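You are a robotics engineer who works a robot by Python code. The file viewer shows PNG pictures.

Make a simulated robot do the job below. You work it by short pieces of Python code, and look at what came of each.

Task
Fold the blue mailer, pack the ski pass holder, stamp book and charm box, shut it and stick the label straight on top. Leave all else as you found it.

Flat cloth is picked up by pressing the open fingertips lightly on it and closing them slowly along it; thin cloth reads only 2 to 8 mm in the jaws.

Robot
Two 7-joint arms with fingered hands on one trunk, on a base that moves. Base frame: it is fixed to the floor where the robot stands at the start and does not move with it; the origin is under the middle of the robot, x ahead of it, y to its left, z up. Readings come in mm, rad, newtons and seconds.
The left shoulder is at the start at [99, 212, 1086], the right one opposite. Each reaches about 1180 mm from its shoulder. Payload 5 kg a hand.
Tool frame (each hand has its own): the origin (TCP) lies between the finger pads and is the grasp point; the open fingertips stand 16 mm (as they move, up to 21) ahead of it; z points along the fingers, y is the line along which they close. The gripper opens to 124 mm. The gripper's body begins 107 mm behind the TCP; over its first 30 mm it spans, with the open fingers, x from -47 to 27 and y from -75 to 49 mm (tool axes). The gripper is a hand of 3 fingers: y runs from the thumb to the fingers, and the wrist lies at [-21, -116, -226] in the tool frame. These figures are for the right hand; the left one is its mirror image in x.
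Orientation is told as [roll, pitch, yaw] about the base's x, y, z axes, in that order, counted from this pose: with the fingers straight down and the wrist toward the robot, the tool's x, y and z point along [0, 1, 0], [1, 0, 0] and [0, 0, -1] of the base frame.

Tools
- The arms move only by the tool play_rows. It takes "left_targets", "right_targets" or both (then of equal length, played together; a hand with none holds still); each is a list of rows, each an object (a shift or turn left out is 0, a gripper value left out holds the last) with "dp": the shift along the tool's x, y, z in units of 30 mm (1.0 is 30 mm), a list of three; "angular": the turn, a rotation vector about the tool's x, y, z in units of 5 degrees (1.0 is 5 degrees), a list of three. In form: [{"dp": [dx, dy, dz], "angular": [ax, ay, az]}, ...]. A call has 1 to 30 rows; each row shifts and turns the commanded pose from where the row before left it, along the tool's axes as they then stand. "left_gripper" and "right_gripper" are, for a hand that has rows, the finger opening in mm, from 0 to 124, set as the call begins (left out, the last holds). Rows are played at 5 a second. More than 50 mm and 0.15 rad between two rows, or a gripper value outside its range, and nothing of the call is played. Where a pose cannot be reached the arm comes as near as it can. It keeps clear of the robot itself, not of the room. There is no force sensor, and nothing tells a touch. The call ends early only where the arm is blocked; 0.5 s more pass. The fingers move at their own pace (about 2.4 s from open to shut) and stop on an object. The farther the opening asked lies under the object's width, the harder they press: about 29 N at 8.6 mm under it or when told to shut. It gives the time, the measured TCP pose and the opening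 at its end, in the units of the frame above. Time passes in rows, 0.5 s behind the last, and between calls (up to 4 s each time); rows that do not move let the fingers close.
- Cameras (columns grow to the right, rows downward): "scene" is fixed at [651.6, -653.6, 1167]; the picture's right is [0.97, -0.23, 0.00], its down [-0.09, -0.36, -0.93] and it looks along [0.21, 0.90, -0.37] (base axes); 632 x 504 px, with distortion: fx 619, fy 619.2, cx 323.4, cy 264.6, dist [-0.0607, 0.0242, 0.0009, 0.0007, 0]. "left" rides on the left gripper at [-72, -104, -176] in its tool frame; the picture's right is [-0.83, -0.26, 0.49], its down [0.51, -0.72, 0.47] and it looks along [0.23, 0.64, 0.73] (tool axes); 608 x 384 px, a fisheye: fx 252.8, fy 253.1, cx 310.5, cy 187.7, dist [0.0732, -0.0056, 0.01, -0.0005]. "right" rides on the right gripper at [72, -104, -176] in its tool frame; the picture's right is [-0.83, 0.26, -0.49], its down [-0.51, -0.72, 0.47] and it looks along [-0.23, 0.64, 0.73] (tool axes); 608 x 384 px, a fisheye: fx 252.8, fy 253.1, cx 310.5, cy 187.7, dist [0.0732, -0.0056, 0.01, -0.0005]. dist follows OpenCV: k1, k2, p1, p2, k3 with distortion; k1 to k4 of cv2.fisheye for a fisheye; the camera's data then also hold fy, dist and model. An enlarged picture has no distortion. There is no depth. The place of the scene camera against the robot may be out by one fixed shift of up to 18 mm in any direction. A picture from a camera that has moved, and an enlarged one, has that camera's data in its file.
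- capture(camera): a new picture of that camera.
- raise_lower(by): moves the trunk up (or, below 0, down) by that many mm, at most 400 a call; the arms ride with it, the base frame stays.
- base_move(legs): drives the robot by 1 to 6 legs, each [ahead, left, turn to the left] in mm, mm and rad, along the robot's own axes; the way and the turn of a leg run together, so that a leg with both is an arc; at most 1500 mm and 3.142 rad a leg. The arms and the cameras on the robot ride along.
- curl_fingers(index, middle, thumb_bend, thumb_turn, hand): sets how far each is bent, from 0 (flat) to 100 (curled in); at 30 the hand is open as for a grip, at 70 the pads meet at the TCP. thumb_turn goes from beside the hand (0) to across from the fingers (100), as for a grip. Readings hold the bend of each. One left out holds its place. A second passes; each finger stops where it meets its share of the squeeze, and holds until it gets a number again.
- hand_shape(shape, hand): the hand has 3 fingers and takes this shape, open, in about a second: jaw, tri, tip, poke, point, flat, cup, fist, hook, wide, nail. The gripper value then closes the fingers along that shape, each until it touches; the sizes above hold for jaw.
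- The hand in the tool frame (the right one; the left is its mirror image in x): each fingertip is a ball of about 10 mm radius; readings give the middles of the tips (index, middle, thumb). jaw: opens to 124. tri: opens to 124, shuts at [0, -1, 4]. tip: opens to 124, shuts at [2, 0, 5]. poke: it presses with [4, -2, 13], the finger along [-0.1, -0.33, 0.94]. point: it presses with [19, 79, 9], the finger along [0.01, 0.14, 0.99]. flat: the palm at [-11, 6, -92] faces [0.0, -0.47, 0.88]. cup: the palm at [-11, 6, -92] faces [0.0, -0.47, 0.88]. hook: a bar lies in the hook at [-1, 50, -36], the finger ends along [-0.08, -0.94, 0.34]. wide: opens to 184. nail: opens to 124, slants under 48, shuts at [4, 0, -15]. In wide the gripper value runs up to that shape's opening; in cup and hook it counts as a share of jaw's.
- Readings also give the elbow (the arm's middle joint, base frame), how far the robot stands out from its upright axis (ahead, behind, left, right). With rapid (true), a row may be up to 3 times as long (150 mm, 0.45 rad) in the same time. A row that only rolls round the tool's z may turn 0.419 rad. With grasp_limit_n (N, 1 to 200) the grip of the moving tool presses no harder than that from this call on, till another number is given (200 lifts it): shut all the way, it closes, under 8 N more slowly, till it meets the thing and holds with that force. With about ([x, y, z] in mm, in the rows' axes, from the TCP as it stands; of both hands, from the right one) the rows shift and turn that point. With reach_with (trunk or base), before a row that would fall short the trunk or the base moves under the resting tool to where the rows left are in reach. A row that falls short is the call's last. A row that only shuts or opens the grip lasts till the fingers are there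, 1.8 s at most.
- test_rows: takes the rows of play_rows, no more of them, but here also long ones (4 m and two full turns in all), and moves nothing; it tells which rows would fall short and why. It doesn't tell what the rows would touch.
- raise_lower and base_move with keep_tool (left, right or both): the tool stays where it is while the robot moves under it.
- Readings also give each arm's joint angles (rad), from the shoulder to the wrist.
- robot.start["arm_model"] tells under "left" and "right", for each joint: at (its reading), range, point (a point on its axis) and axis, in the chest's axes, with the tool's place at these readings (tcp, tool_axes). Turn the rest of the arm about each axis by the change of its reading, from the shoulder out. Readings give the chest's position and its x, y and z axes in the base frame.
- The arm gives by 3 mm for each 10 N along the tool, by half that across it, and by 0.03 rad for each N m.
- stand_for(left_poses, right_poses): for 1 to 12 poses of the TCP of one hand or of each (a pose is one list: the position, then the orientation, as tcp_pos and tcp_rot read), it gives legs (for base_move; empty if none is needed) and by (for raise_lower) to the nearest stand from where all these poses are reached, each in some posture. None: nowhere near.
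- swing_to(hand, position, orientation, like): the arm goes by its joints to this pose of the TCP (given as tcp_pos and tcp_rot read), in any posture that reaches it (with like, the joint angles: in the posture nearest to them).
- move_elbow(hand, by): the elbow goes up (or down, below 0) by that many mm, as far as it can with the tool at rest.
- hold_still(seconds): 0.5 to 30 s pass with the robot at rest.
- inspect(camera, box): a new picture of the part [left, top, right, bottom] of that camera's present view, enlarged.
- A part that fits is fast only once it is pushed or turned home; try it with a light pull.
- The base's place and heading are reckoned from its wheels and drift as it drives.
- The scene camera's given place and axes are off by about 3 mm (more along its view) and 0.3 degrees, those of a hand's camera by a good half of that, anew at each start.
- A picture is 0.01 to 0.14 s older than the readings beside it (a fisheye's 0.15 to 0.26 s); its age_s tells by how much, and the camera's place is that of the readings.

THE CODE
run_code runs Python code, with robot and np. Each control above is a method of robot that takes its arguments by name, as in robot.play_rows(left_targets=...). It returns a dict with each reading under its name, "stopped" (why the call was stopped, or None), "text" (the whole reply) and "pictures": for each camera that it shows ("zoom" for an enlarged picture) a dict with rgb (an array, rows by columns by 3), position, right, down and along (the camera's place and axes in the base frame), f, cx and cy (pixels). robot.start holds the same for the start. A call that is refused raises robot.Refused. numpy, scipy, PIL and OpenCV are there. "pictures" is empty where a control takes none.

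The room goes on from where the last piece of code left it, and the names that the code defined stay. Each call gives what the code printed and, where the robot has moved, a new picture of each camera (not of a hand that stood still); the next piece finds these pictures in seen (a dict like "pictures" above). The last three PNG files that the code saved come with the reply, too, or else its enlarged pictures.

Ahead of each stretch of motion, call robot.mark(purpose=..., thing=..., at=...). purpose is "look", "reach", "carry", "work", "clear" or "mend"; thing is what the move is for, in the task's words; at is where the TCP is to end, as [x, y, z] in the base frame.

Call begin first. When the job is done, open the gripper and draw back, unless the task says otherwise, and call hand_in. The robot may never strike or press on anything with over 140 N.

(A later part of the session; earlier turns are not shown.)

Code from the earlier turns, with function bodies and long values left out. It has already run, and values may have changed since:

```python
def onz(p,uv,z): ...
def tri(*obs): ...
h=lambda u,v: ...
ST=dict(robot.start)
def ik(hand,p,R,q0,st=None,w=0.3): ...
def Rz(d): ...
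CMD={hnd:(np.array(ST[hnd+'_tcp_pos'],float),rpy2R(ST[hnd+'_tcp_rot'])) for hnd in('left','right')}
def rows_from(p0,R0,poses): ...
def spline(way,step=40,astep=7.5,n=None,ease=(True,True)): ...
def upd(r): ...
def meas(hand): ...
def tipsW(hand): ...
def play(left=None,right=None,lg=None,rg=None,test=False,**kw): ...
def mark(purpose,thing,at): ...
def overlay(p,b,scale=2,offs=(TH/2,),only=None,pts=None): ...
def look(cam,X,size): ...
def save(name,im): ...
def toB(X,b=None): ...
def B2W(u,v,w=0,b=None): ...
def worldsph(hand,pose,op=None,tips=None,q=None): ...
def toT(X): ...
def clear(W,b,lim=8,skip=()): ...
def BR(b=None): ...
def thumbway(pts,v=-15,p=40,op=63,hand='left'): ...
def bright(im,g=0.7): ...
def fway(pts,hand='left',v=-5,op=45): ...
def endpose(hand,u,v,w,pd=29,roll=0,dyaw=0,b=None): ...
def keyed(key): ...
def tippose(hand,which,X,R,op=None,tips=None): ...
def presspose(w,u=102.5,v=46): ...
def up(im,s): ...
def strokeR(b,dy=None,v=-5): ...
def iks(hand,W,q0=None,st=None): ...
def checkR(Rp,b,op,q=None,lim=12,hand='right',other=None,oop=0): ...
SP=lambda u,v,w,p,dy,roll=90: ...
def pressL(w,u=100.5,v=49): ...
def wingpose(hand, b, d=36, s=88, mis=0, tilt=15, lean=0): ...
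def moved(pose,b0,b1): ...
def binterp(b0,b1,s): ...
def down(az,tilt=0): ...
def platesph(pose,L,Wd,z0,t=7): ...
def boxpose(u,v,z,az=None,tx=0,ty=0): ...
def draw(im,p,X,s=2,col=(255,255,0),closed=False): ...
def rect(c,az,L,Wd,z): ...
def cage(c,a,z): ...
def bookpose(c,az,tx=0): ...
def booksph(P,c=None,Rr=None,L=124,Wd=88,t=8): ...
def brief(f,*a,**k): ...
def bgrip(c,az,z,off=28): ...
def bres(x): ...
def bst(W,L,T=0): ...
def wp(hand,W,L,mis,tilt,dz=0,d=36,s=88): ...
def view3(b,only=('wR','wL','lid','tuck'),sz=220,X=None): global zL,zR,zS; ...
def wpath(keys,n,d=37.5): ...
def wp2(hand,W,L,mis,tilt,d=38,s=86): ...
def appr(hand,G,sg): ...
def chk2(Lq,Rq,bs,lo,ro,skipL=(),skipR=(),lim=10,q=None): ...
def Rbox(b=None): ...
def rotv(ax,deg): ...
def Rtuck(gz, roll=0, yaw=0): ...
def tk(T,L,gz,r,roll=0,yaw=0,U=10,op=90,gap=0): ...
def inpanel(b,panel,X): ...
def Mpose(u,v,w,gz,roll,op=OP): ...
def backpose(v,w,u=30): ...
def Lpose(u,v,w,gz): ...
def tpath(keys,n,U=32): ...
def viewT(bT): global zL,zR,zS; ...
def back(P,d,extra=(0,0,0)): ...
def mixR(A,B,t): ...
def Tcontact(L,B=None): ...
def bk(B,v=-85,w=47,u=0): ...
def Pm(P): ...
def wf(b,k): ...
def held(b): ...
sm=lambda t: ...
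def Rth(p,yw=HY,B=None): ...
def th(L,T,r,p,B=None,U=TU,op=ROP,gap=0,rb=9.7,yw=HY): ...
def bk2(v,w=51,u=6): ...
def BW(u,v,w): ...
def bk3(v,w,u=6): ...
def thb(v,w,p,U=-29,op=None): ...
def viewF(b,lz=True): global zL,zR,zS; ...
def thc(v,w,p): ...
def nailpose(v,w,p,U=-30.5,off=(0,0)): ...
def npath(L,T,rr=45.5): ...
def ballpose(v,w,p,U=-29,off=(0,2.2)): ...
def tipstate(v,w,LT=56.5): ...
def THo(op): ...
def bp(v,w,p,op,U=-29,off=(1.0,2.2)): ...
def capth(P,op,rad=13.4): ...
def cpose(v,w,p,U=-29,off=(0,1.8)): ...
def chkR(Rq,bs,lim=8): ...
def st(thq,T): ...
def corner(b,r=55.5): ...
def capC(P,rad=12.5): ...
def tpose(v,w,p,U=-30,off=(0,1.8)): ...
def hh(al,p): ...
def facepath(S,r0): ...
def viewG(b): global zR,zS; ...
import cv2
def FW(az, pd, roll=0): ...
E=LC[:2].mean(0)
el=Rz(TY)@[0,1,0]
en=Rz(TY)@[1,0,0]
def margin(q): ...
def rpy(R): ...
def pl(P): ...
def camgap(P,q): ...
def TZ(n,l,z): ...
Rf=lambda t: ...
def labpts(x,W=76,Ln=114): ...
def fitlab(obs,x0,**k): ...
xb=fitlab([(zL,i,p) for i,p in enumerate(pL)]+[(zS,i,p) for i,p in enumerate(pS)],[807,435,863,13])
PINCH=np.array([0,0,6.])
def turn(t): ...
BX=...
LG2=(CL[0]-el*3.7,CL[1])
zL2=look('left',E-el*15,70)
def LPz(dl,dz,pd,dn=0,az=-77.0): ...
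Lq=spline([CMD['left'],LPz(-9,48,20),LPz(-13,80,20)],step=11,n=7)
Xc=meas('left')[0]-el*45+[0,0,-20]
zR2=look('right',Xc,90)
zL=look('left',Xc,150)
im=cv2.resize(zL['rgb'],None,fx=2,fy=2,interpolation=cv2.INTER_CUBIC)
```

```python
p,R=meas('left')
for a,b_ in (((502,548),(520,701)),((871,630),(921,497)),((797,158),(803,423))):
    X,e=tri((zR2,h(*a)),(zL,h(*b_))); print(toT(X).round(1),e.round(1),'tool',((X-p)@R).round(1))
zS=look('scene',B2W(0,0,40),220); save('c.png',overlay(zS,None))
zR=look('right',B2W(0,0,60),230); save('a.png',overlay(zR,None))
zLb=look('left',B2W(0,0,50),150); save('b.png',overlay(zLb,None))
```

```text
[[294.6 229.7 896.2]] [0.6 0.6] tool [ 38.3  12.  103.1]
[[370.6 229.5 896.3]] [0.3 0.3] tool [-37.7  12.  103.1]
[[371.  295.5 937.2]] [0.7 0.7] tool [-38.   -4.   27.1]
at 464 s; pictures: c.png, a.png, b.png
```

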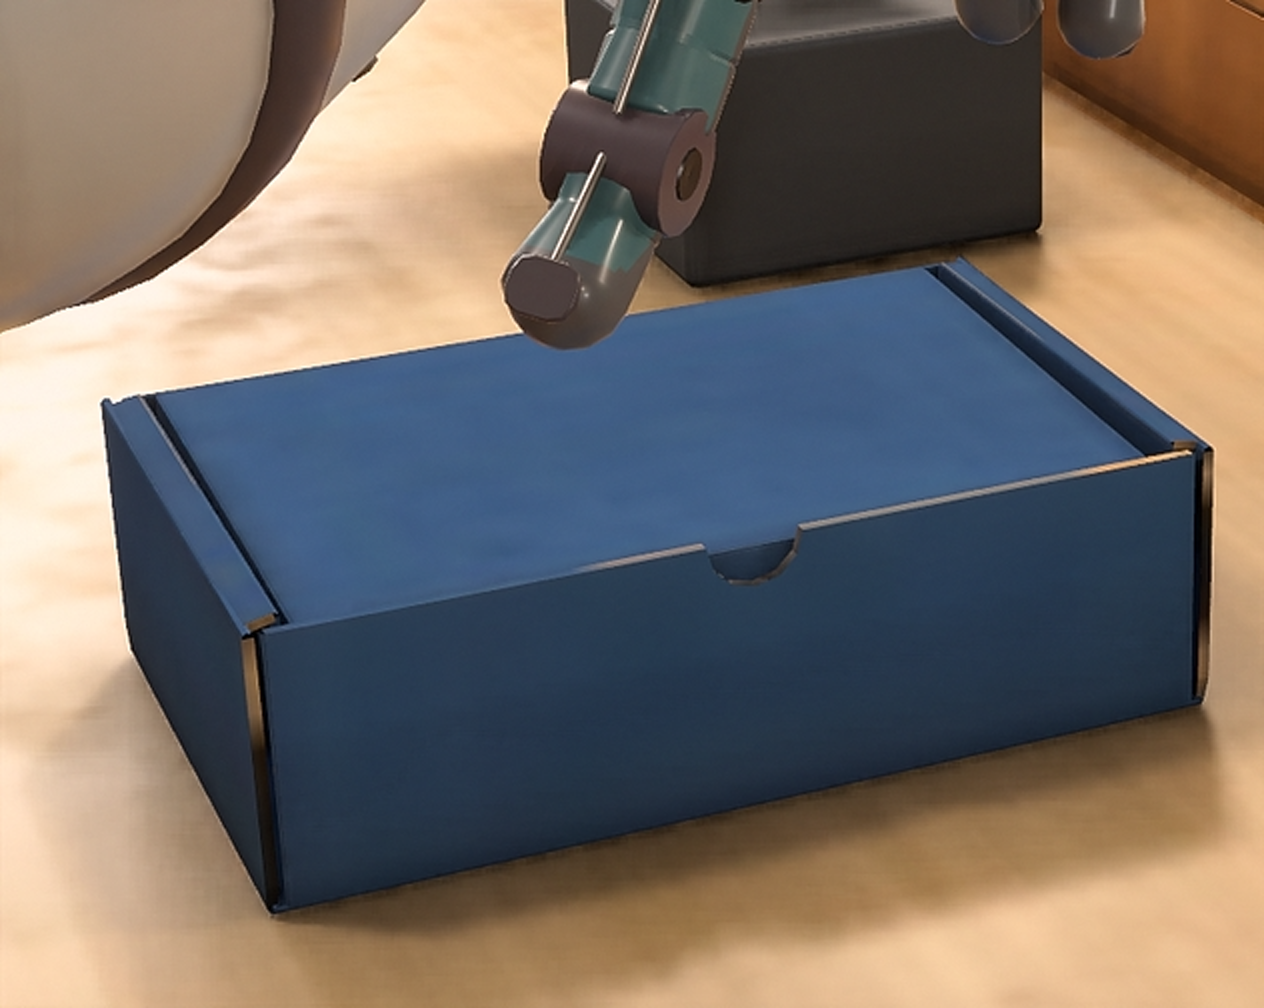

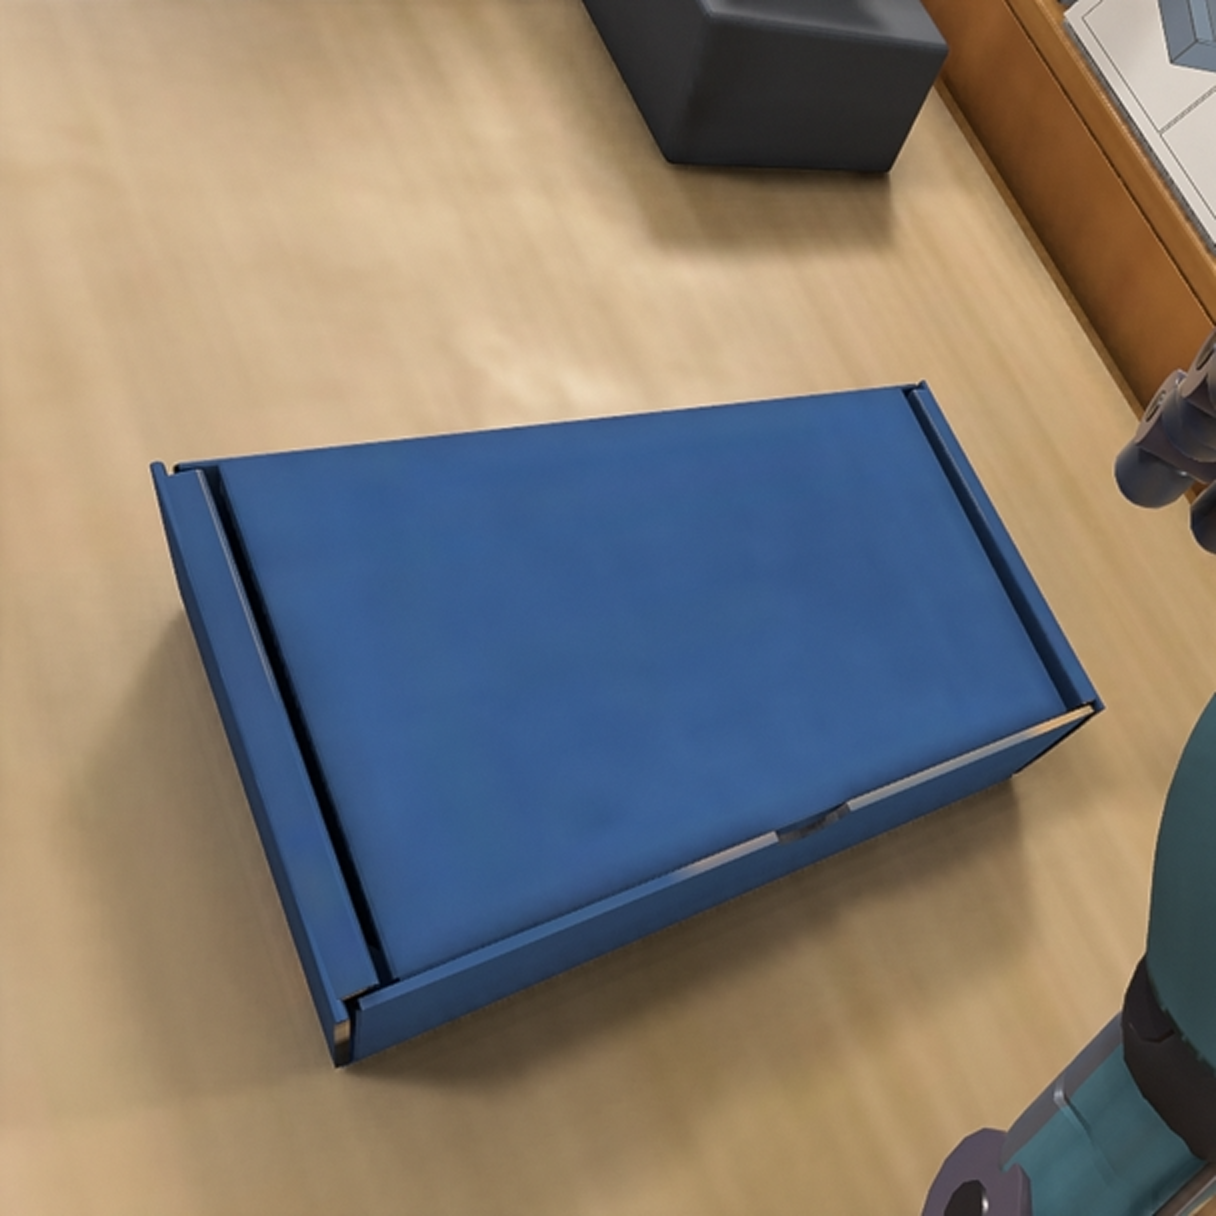

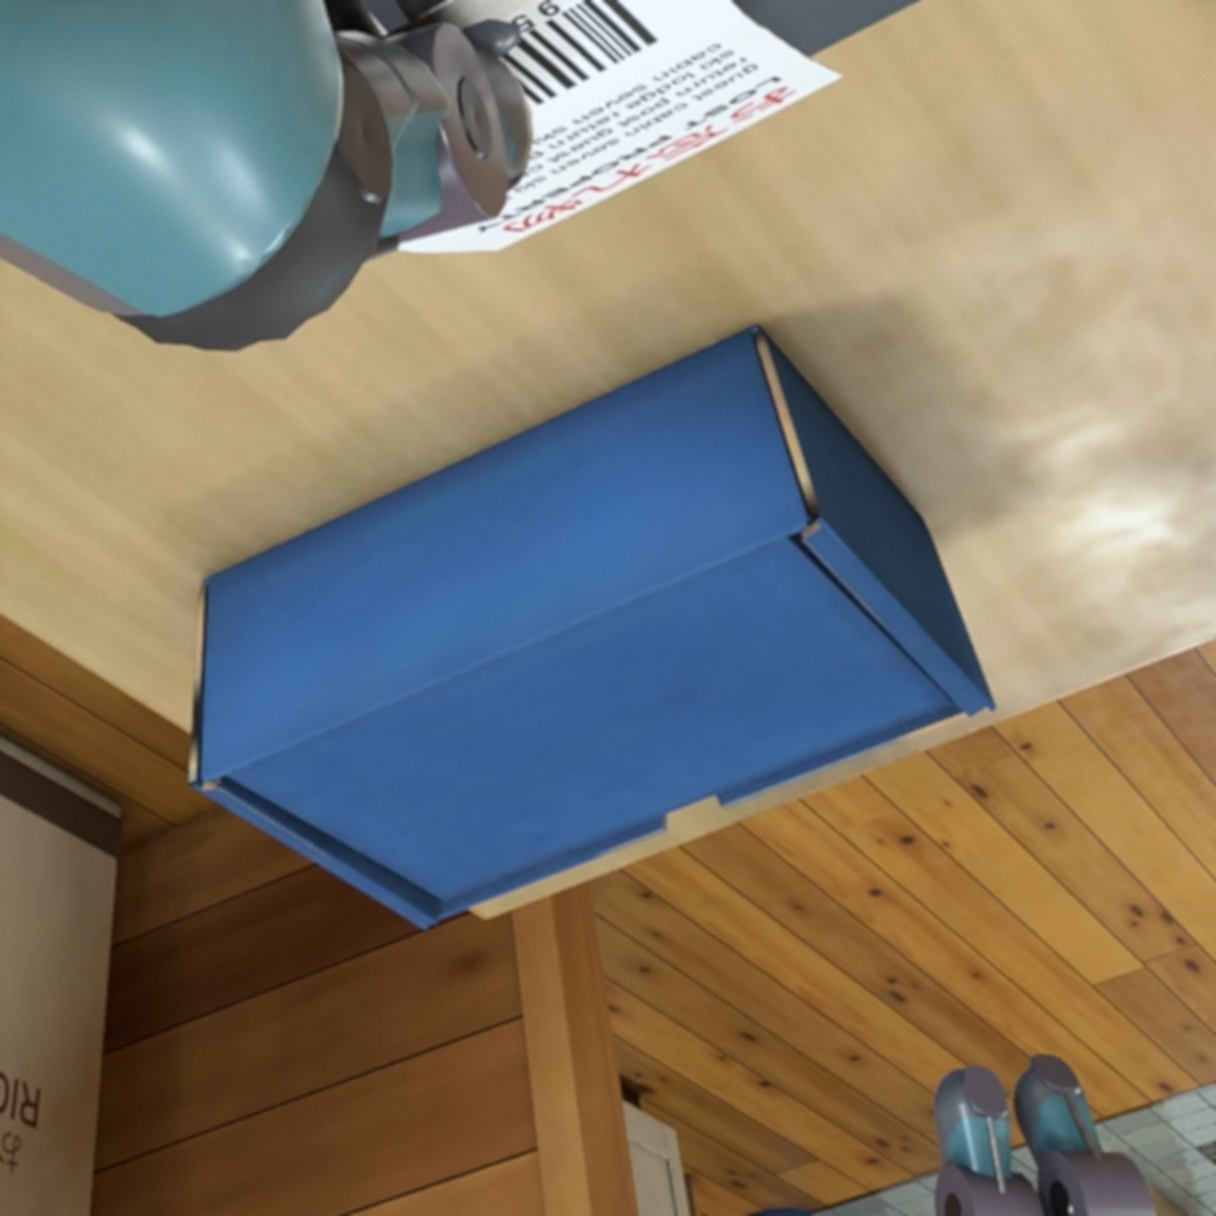

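```python
C4={'back near':((104,399),(151,463),(192,786)),'back far':((962,258),(926,380),(818,517)),'front far':((1212,449),(1105,709),(996,709)),'front near':((243,636),(335,1021),(428,929))}
o={}
for k,(s_,r_,l_) in C4.items():
    X,e=tri((zS,h(*s_)),(zR,h(*r_)),(zLb,h(*l_))); o[k]=X; print(k,toB(X,BX).round(1),e.round(1),'| R alone',toB(onz(zR,h(*r_),852.6),BX).round(1),'S alone',toB(onz(zS,h(*s_),852.6),BX).round(1),'L alone',toB(onz(zLb,h(*l_),852.6),BX).round(1))
X,e=tri((zR,h(398,978)),(zLb,h(440,903))); print('lid front near',toB(X,BX).round(1),e)
X,e=tri((zR,h(219,463)),(zS,h(157,395))); print('lid back near',toB(X,BX).round(1),e)
X,e=tri((zR,h(1063,708)),(zLb,h(947,702))); print('lid front far',toB(X,BX).round(1),e)
```

```text
back near [[107.  -66.   65.9]] [1.6 1.  0.9] | R alone [[107.  -68.8  63.6]] S alone [[106.1 -67.6  63.6]] L alone [[111.7 -60.6  63.6]]
back far [[-111.5  -63.4   65.6]] [1.6 1.2 0.8] | R alone [[-114.2  -66.3   63.6]] S alone [[-112.   -64.1   63.6]] L alone [[-110.   -58.5   63.6]]
front far [[-109.8   72.6   65.4]] [1.7 1.3 1.5] | R alone [[-111.6   71.    63.6]] S alone [[-110.    72.7   63.6]] L alone [[-108.3   80.5   63.6]]
front near [[108.6  69.4  65.8]] [1.8 1.6 1.6] | R alone [[108.8  67.4  63.6]] S alone [[108.2  69.   63.6]] L alone [[113.5  78.3  63.6]]
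lid front near [[97.6 63.8 64.1]] [1. 1.]
lid back near [[ 94.4 -67.3  62.5]] [0.4 0.4]
lid front far [[-96.9  65.3  63. ]] [0.5 0.5]
at 464 s; pictures: none, as the robot has not moved
```

```python
c=BW(-1.5,2.2,0); BX=dict(BX,x=float(c[0]),y=float(c[1]),yaw=192.3); BC=st(-1.2,90)
Uv=Rz(BX['yaw'])@[1,0,0]; Vv=Rz(BX['yaw'])@[0,1,0]
FE=np.array([0.3,12,103.1]); eLz=np.array([0,0,-1.7])
def labpose(u,v,w,pd=20,fe=FE,daz=0,roll=0):
    R=FW(BX['yaw']-270+daz,pd,roll); return (BW(u,v,w)-R@fe-eLz,R)
CL=CMD['left']; LHv=labpose(-20,55,75)
Lq=spline([CL,(TZ(262,165,946),LHv[1]),(LHv[0]+el*25+en*8+[0,0,12],LHv[1]),LHv],step=32); print(len(Lq),toT(LHv[0]))
chk2(Lq[::3]+[LHv],[CMD['right']],BC,0,170,lim=15)
tt=robot.test_rows(left_targets=rows_from(*CL,Lq))['text']; print(tt)
```

```text
13 [[194.4   5.2 912.2]]
0 L {} R {} (359, 'thumb', 'index') 
1 L {} R {} (270, 'thumb', 'index') 
2 L {} R {} (184, 'thumb', 'index') 
3 L {} R {} (106, 'thumb', 'index') 
4 L {} R {} (68, 'thumb', 'index') 
5 L {} R {} (68, 'thumb', 'index') 
ql [1.7, 0.99, -1.32, 1.84, 1.67, -1.07, 2.52] qr [1.55, 0.59, -0.96, 1.8, 1.13, -1.29, 0.1]
every row is in reach
left fingertips at the last pose, as now bent (base frame): [[745.0, 128.0, 905.0], [721.0, 123.0, 905.0], [737.0, 122.0, 920.0]]
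at 464 s; pictures: scene
```

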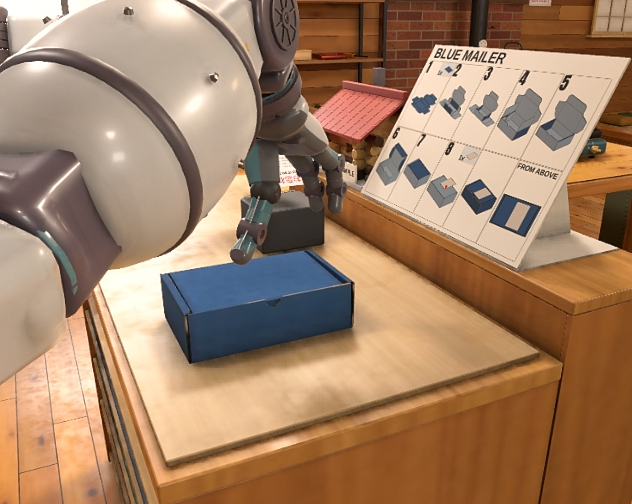

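```python
LHv=labpose(-20,55,80)
Lq=spline([CL,(TZ(262,165,948),LHv[1]),(LHv[0]+el*25+en*8+[0,0,12],LHv[1]),LHv],step=30)
mark('carry','label',LHv[0])
r=play(left=Lq+[Lq[-1]]*2)
def TGT(w=63): return np.array([BW(18,-58.5,w+1.4),BW(-58,-58.5,w+1.4),BW(-58,55.5,w-.5),BW(18,55.5,w-.5)])
def viewL(sz=(150,170,150)):
    global zS,zR,zL
    X=BW(-20,0,80)
    zS=look('scene',X,sz[0]); im=overlay(zS,None); draw(im,zS,TGT(),closed=True); save('c.png',im)
    zR=look('right',X,sz[1]); im=overlay(zR,None); draw(im,zR,TGT(),closed=True); save('a.png',im)
    zL=look('left',X,sz[2]); im=overlay(zL,None); draw(im,zL,TGT(),closed=True); save('b.png',im)
    print('left tips',toB(tipsW('left'),BX).round(1).tolist(),'right tips',toB(tipsW('right'),BX).round(1).tolist(),(meas('left')[0]-CMD['left'][0]).round(1))
viewL()
```

```text
left tips [[-31.5, -34.5, 121.8], [-7.8, -35.3, 121.6], [-22.7, -30.1, 136.7]] right tips [[-71.9, 36.4, 164.4], [-87.9, 53.8, 163.3], [69.2, 163.9, 164.4]] [ 2.1 -0.4 -0.3]
at 467 s; pictures: scene, left, c.png, a.png, b.png
```

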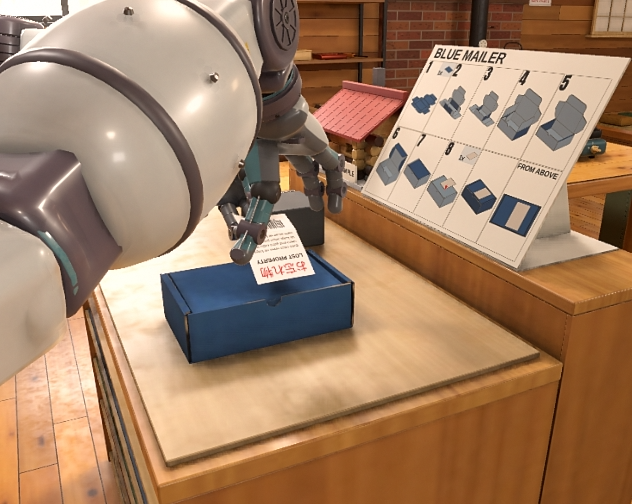

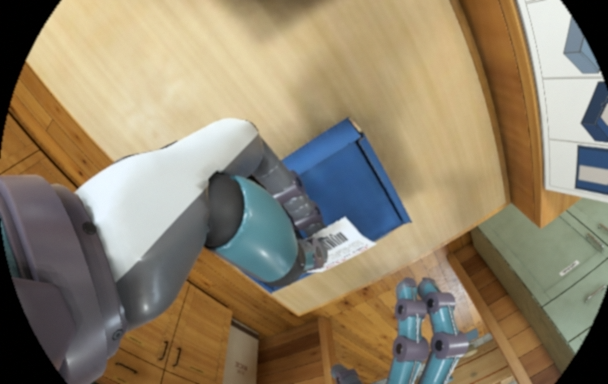

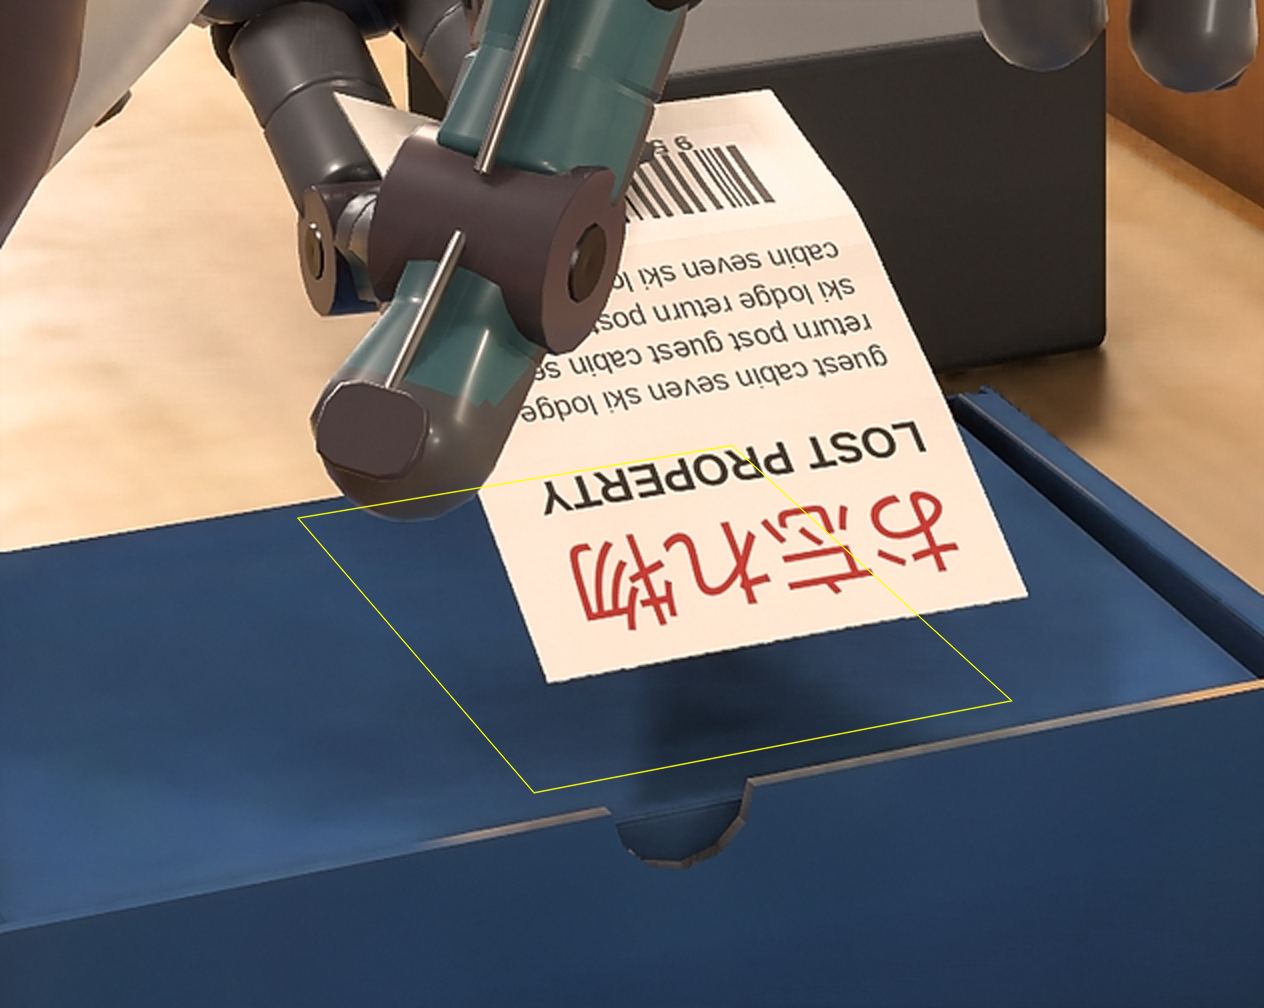

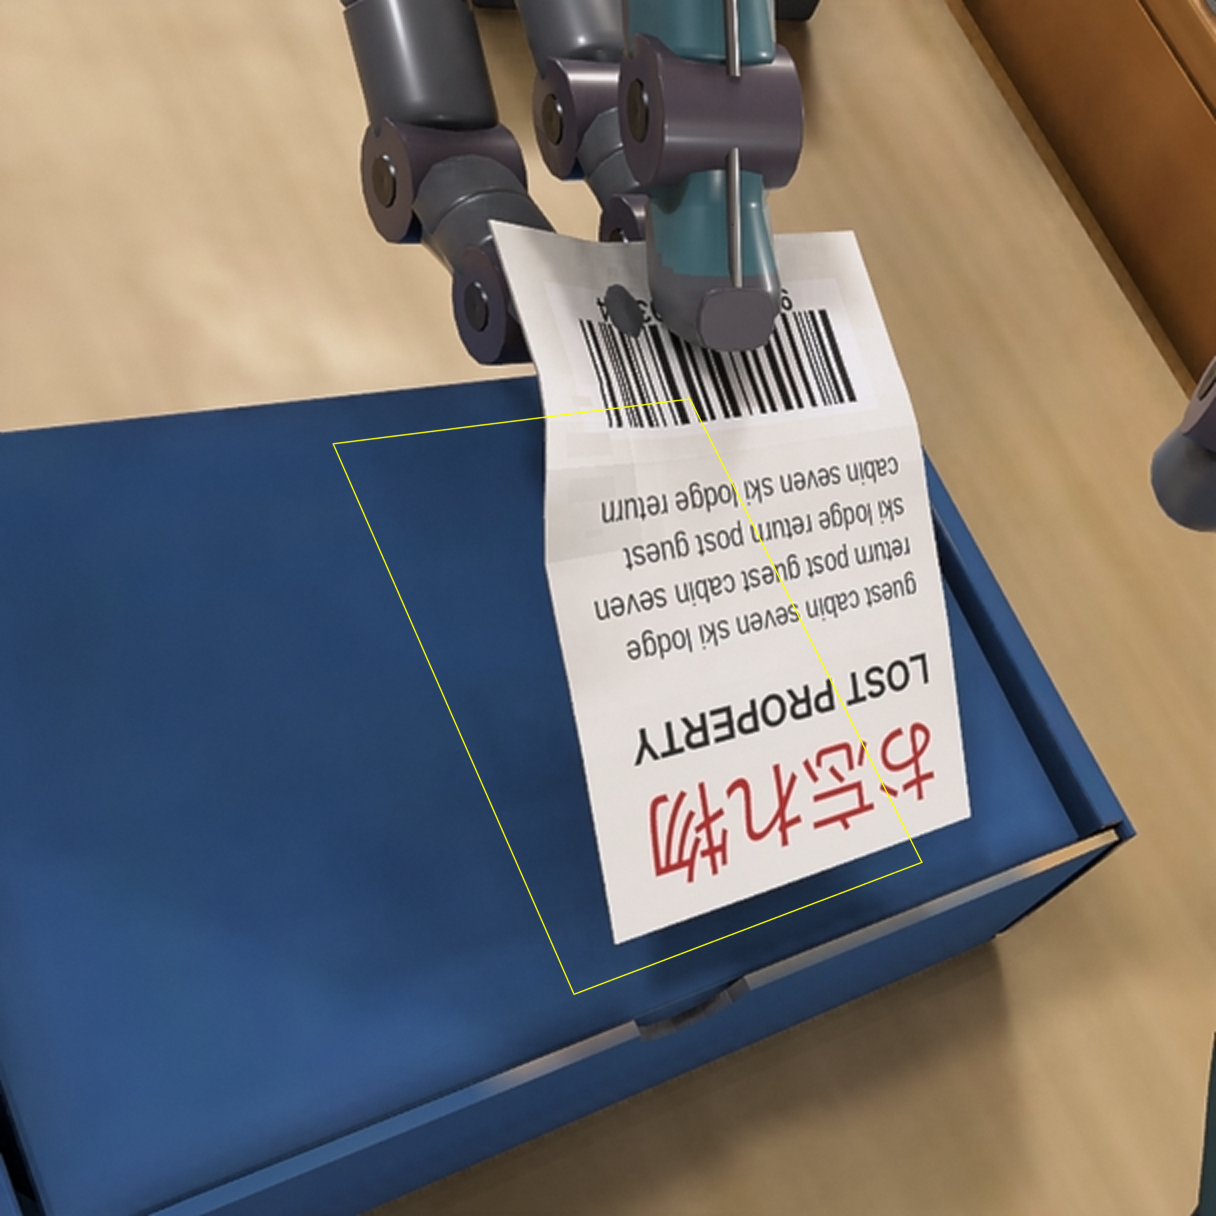

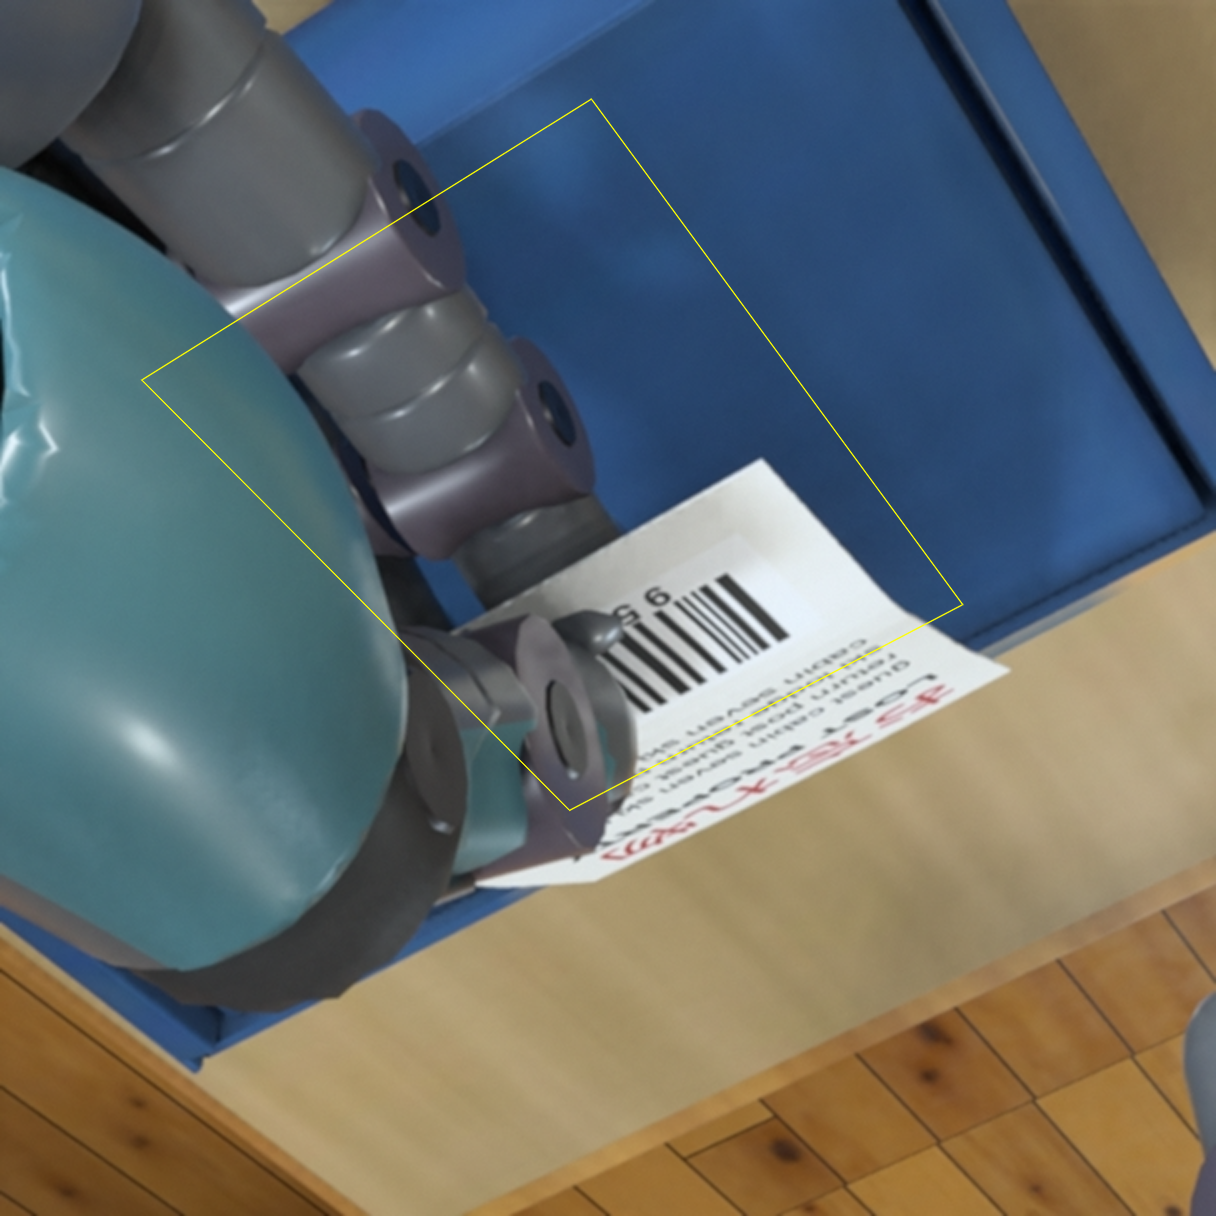

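```python
for nm,s_,r_,l_ in (('far near',(549,683),(615,944),(596,882)),('far far',(1028,596),(971,816),(1010,670)),('held far',(771,89),(853,231),(763,458)),('held near',(333,92),(490,221),None),('notch near',(605,808),(636,1021),None),('notch far',(749,779),(741,976),None)):
    ob=[(zS,h(*s_)),(zR,h(*r_))]+([(zL,h(*l_))] if l_ else [])
    X,e=tri(*ob); X2,e2=tri(*ob[:2]); print(nm,toB(X,BX).round(1),e.round(1),toB(X2,BX).round(1))
ql=np.array(ST['left_joint angles']); TL=np.array(ST['left_fingertips'])
for pd in (20,26,32,38):
    for hh in (36,30,24,18):
        R=FW(BX['yaw']-270,pd); X=BW(-20,-44,63.5+hh); P=(X-R@np.array([0,-4,4.]),R); q,e=ik('left',*P,ql)
        print(pd,hh,clear(worldsph('left',P,tips=TL,q=q),BC,9,skip=('back','tuck','front')),end=' | ')
    print(q.round(2).tolist())
```

```text
far near [[14.8 54.6 79.4]] [0.6 0.8 0.7] [[14.3 53.5 78.2]]
far far [[-61.2  54.7  79.5]] [0.8 0.7 0.5] [[-62.   53.9  78.5]]
held far [[-61.7 -45.7 131.1]] [1.  0.9 0.5] [[-63.1 -47.9 129.6]]
held near [[ 11.5 -45.5 139.6]] [0.1 0.1] [[ 11.5 -45.5 139.6]]
notch near [[ 9.9 63.8 61.9]] [0.2 0.2] [[ 9.9 63.8 61.9]]
notch far [[-12.2  63.3  61.7]] [0.2 0.2] [[-12.2  63.3  61.7]]
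20 36 {'lid:middle': 3} | 20 30 {'lid:index': 4, 'lid:middle': -3} | 20 24 {'lid:index': -2, 'lid:middle': -9} | 20 18 {'lid:index': -8, 'lid:middle': -10} | [1.71, 1.0, -1.41, 1.81, 1.69, -0.99, 2.47]
26 36 {'lid:middle': 6} | 26 30 {'lid:index': 7, 'lid:middle': 0} | 26 24 {'lid:index': 1, 'lid:middle': -6} | 26 18 {'lid:index': -5, 'lid:middle': -11} | [1.73, 0.97, -1.4, 1.82, 1.61, -1.09, 2.55]
32 36 {'lid:middle': 8} | 32 30 {'lid:middle': 3} | 32 24 {'lid:index': 4, 'lid:middle': -3} | 32 18 {'lid:index': -2, 'lid:middle': -8} | [1.75, 0.94, -1.4, 1.82, 1.54, -1.2, 2.62]
38 36 {} | 38 30 {'lid:middle': 6} | 38 24 {'lid:index': 6, 'lid:middle': 0} | 38 18 {'lid:index': 0, 'lid:middle': -5} | [1.77, 0.9, -1.4, 1.82, 1.48, -1.31, 2.67]
at 467 s; pictures: none, as the robot has not moved
```

```python
PN=np.array([0,-4,4.]); CL=CMD['left']; p,R=meas('left')
Xm=toB(p+R@PN,BX)[0]; Xc=toB(CL[0]+CL[1]@PN,BX)[0]; print(Xm.round(1),Xc.round(1)); dC=Xc-Xm
def pin(u,v,w,pd): R=FW(BX['yaw']-270,pd); return (BW(u+dC[0],v+dC[1],w+dC[2])-R@PN,R)
u0=Xm[0]+2.7; v0=Xm[1]; w0=Xm[2]
way=[(u0-1,v0,w0-4,20),(u0,v0,w0-10,20),(u0,v0,w0-15,20),(u0,v0,w0-18.5,20),(u0,v0-1.3,w0-22,21.5),(u0,v0-2.8,w0-26,24),(u0,v0-4,w0-30,26.5),(u0,v0-4.8,w0-32.5,28)]
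Lq=[pin(*w) for w in way]
for w,P in zip(way,Lq): print(np.round(w,1),clear(worldsph('left',P,tips=TL),BC,9,skip=('back','tuck','front')))
mark('carry','label',Lq[-1][0])
r=play(left=Lq+[Lq[-1]]*2)
viewL()
```

```text
[-22.2 -31.8 130.3] [-20.3 -32.7 130.6]
[-20.5 -31.8 126.3  20. ] {}
[-19.5 -31.8 120.3  20. ] {}
[-19.5 -31.8 115.3  20. ] {}
[-19.5 -31.8 111.8  20. ] {}
[-19.5 -33.1 108.3  21.5] {}
[-19.5 -34.6 104.3  24. ] {'lid:middle': 8}
[-19.5 -35.8 100.3  26.5] {'lid:middle': 6}
[-19.5 -36.6  97.8  28. ] {'lid:middle': 5}
left tips [[-27.2, -40.7, 89.7], [-3.5, -41.5, 89.7], [-18.4, -34.3, 103.9]] right tips [[-72.0, 36.3, 164.3], [-87.9, 53.7, 163.2], [69.2, 163.8, 164.3]] [ 0.4 -0.5 -0.4]
at 469 s; pictures: scene, left, c.png, a.png, b.png
```

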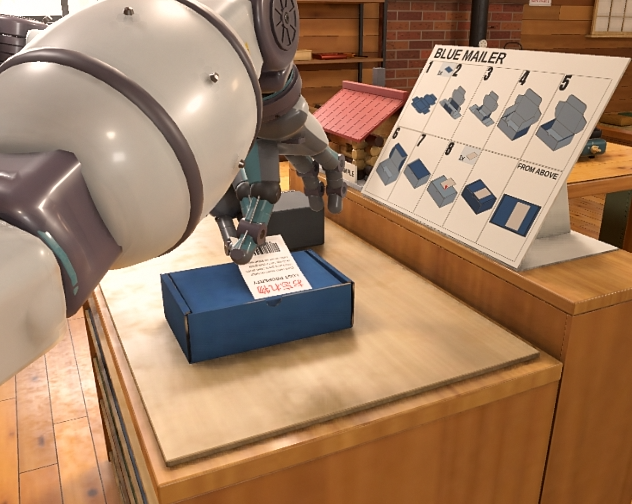

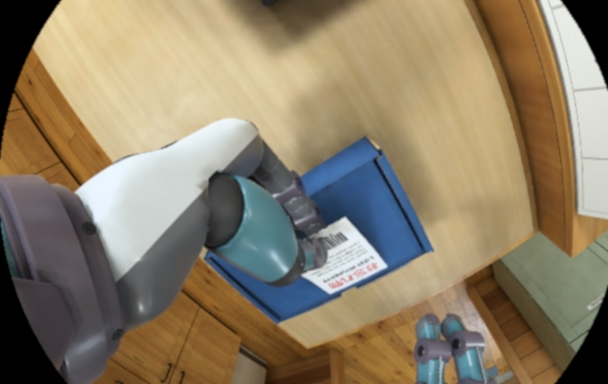

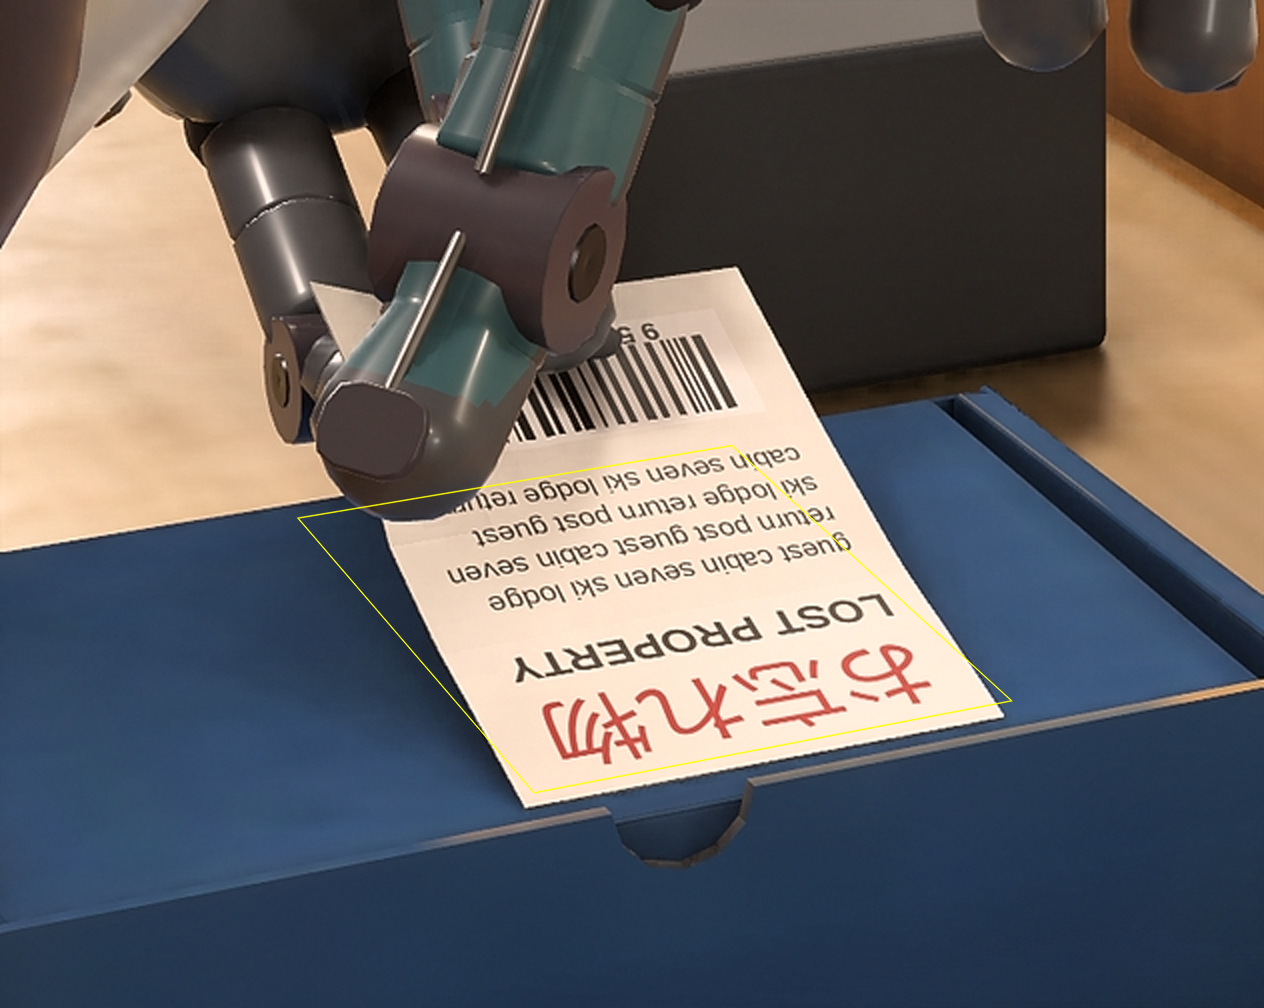

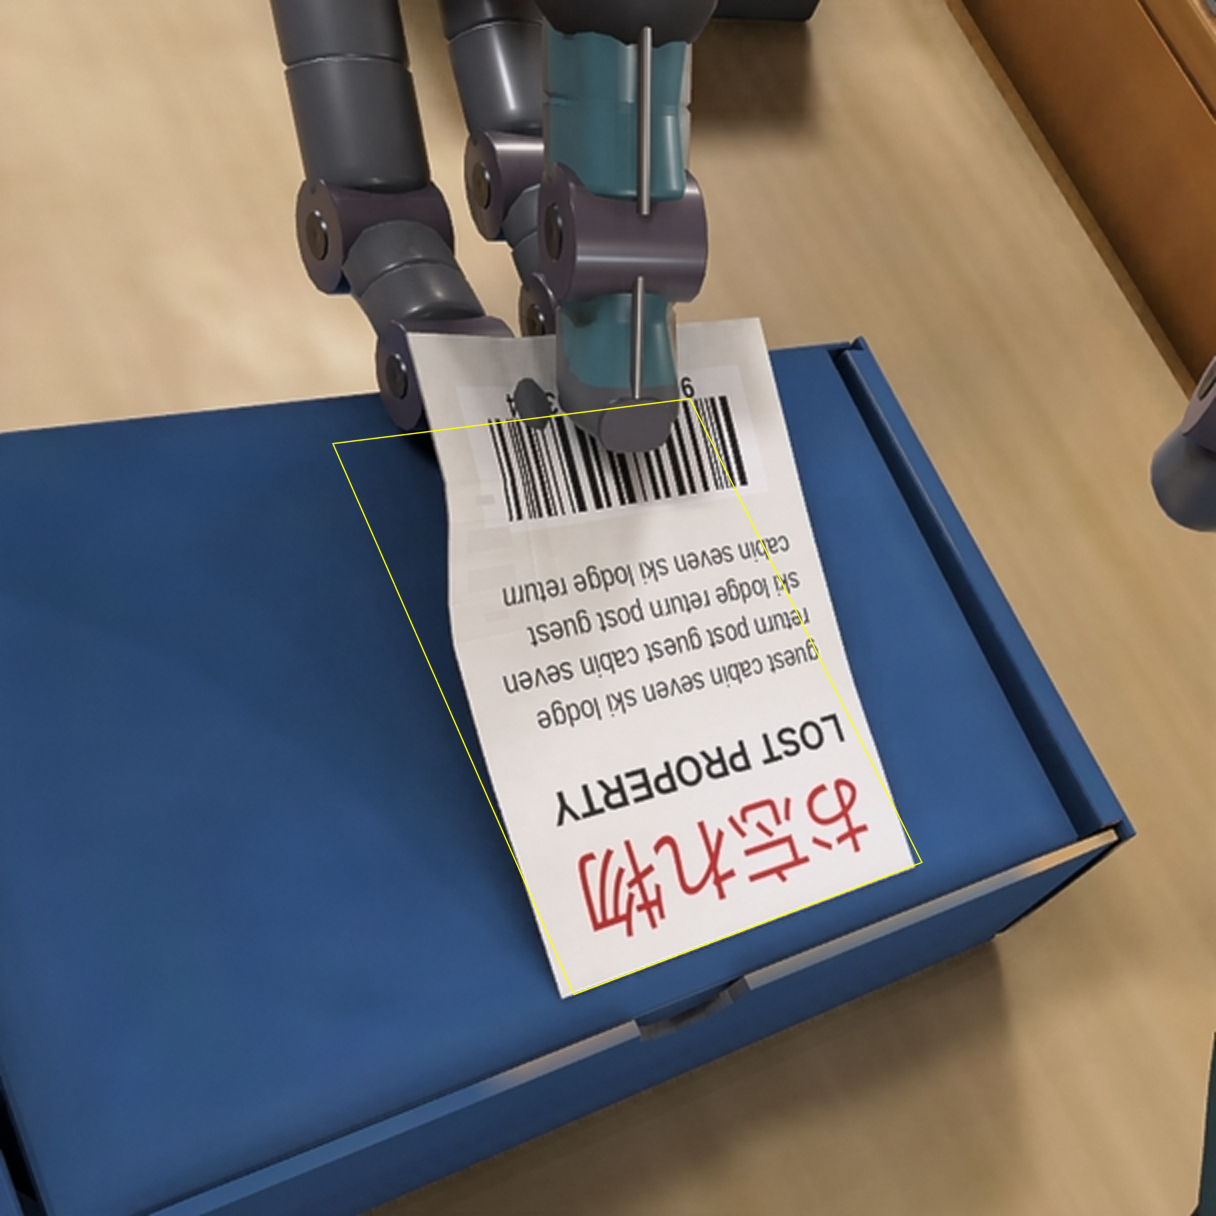

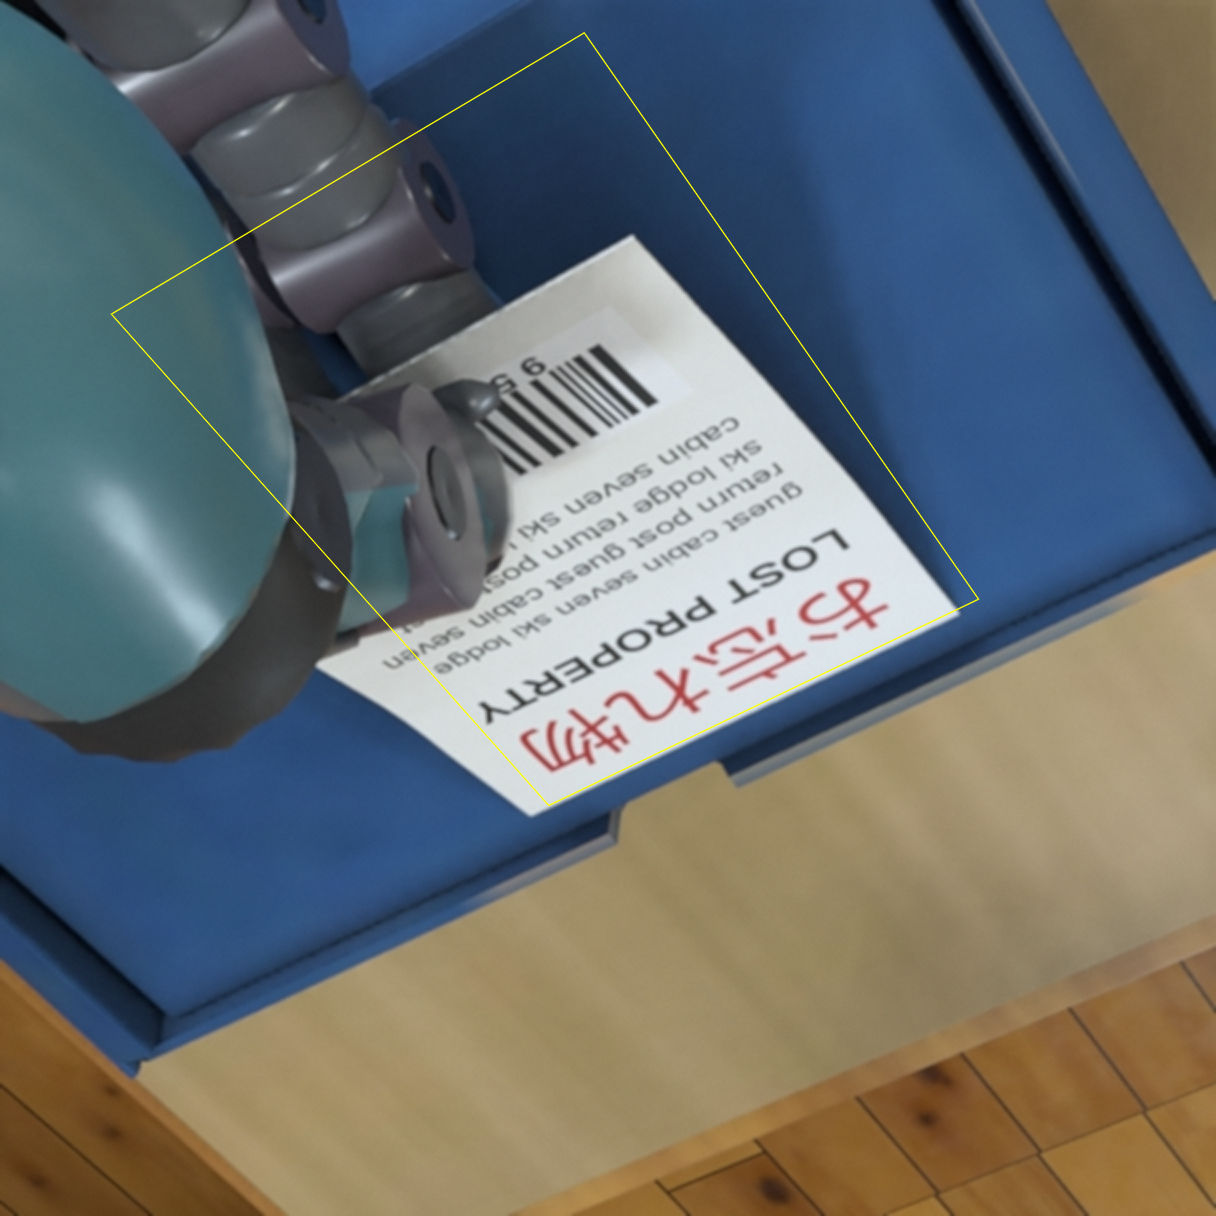

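```python
for nm,s_,r_,l_ in (('far near',(526,808),(562,997),(530,817)),('far far',(1004,716),(914,866),(960,613))):
    ob=[(zS,h(*s_)),(zR,h(*r_)),(zL,h(*l_))]
    X,e=tri(*ob); X2,e2=tri(*ob[:2]); print(nm,toB(X,BX).round(1),e.round(1),toB(X2,BX).round(1))
mark('reach','label',CMD['right'][0])
upd(robot.hand_shape(shape='flat',hand='right'))
print(ST['right_fingertips'],ST['right_bend'],toB(tipsW('right'),BX).round(1))
```

```text
far near [[20.5 56.  61.9]] [1.5 1.  1.5] [[19.  54.7 59.9]]
far far [[-55.5  56.6  61.9]] [1.2 1.1 1.1] [[-57.2  55.2  60.2]]
[[15.7, 118.2, -29.3], [-15.4, 131.2, -22.5], [64.0, 62.3, -55.6]] [0.0, 0.0, 33.0, 12.0] [[ -85.6   14.9  180.7]
 [-115.6   30.5  174. ]
 [ -11.6   13.5  206.6]]
at 470 s; pictures: scene, right
```

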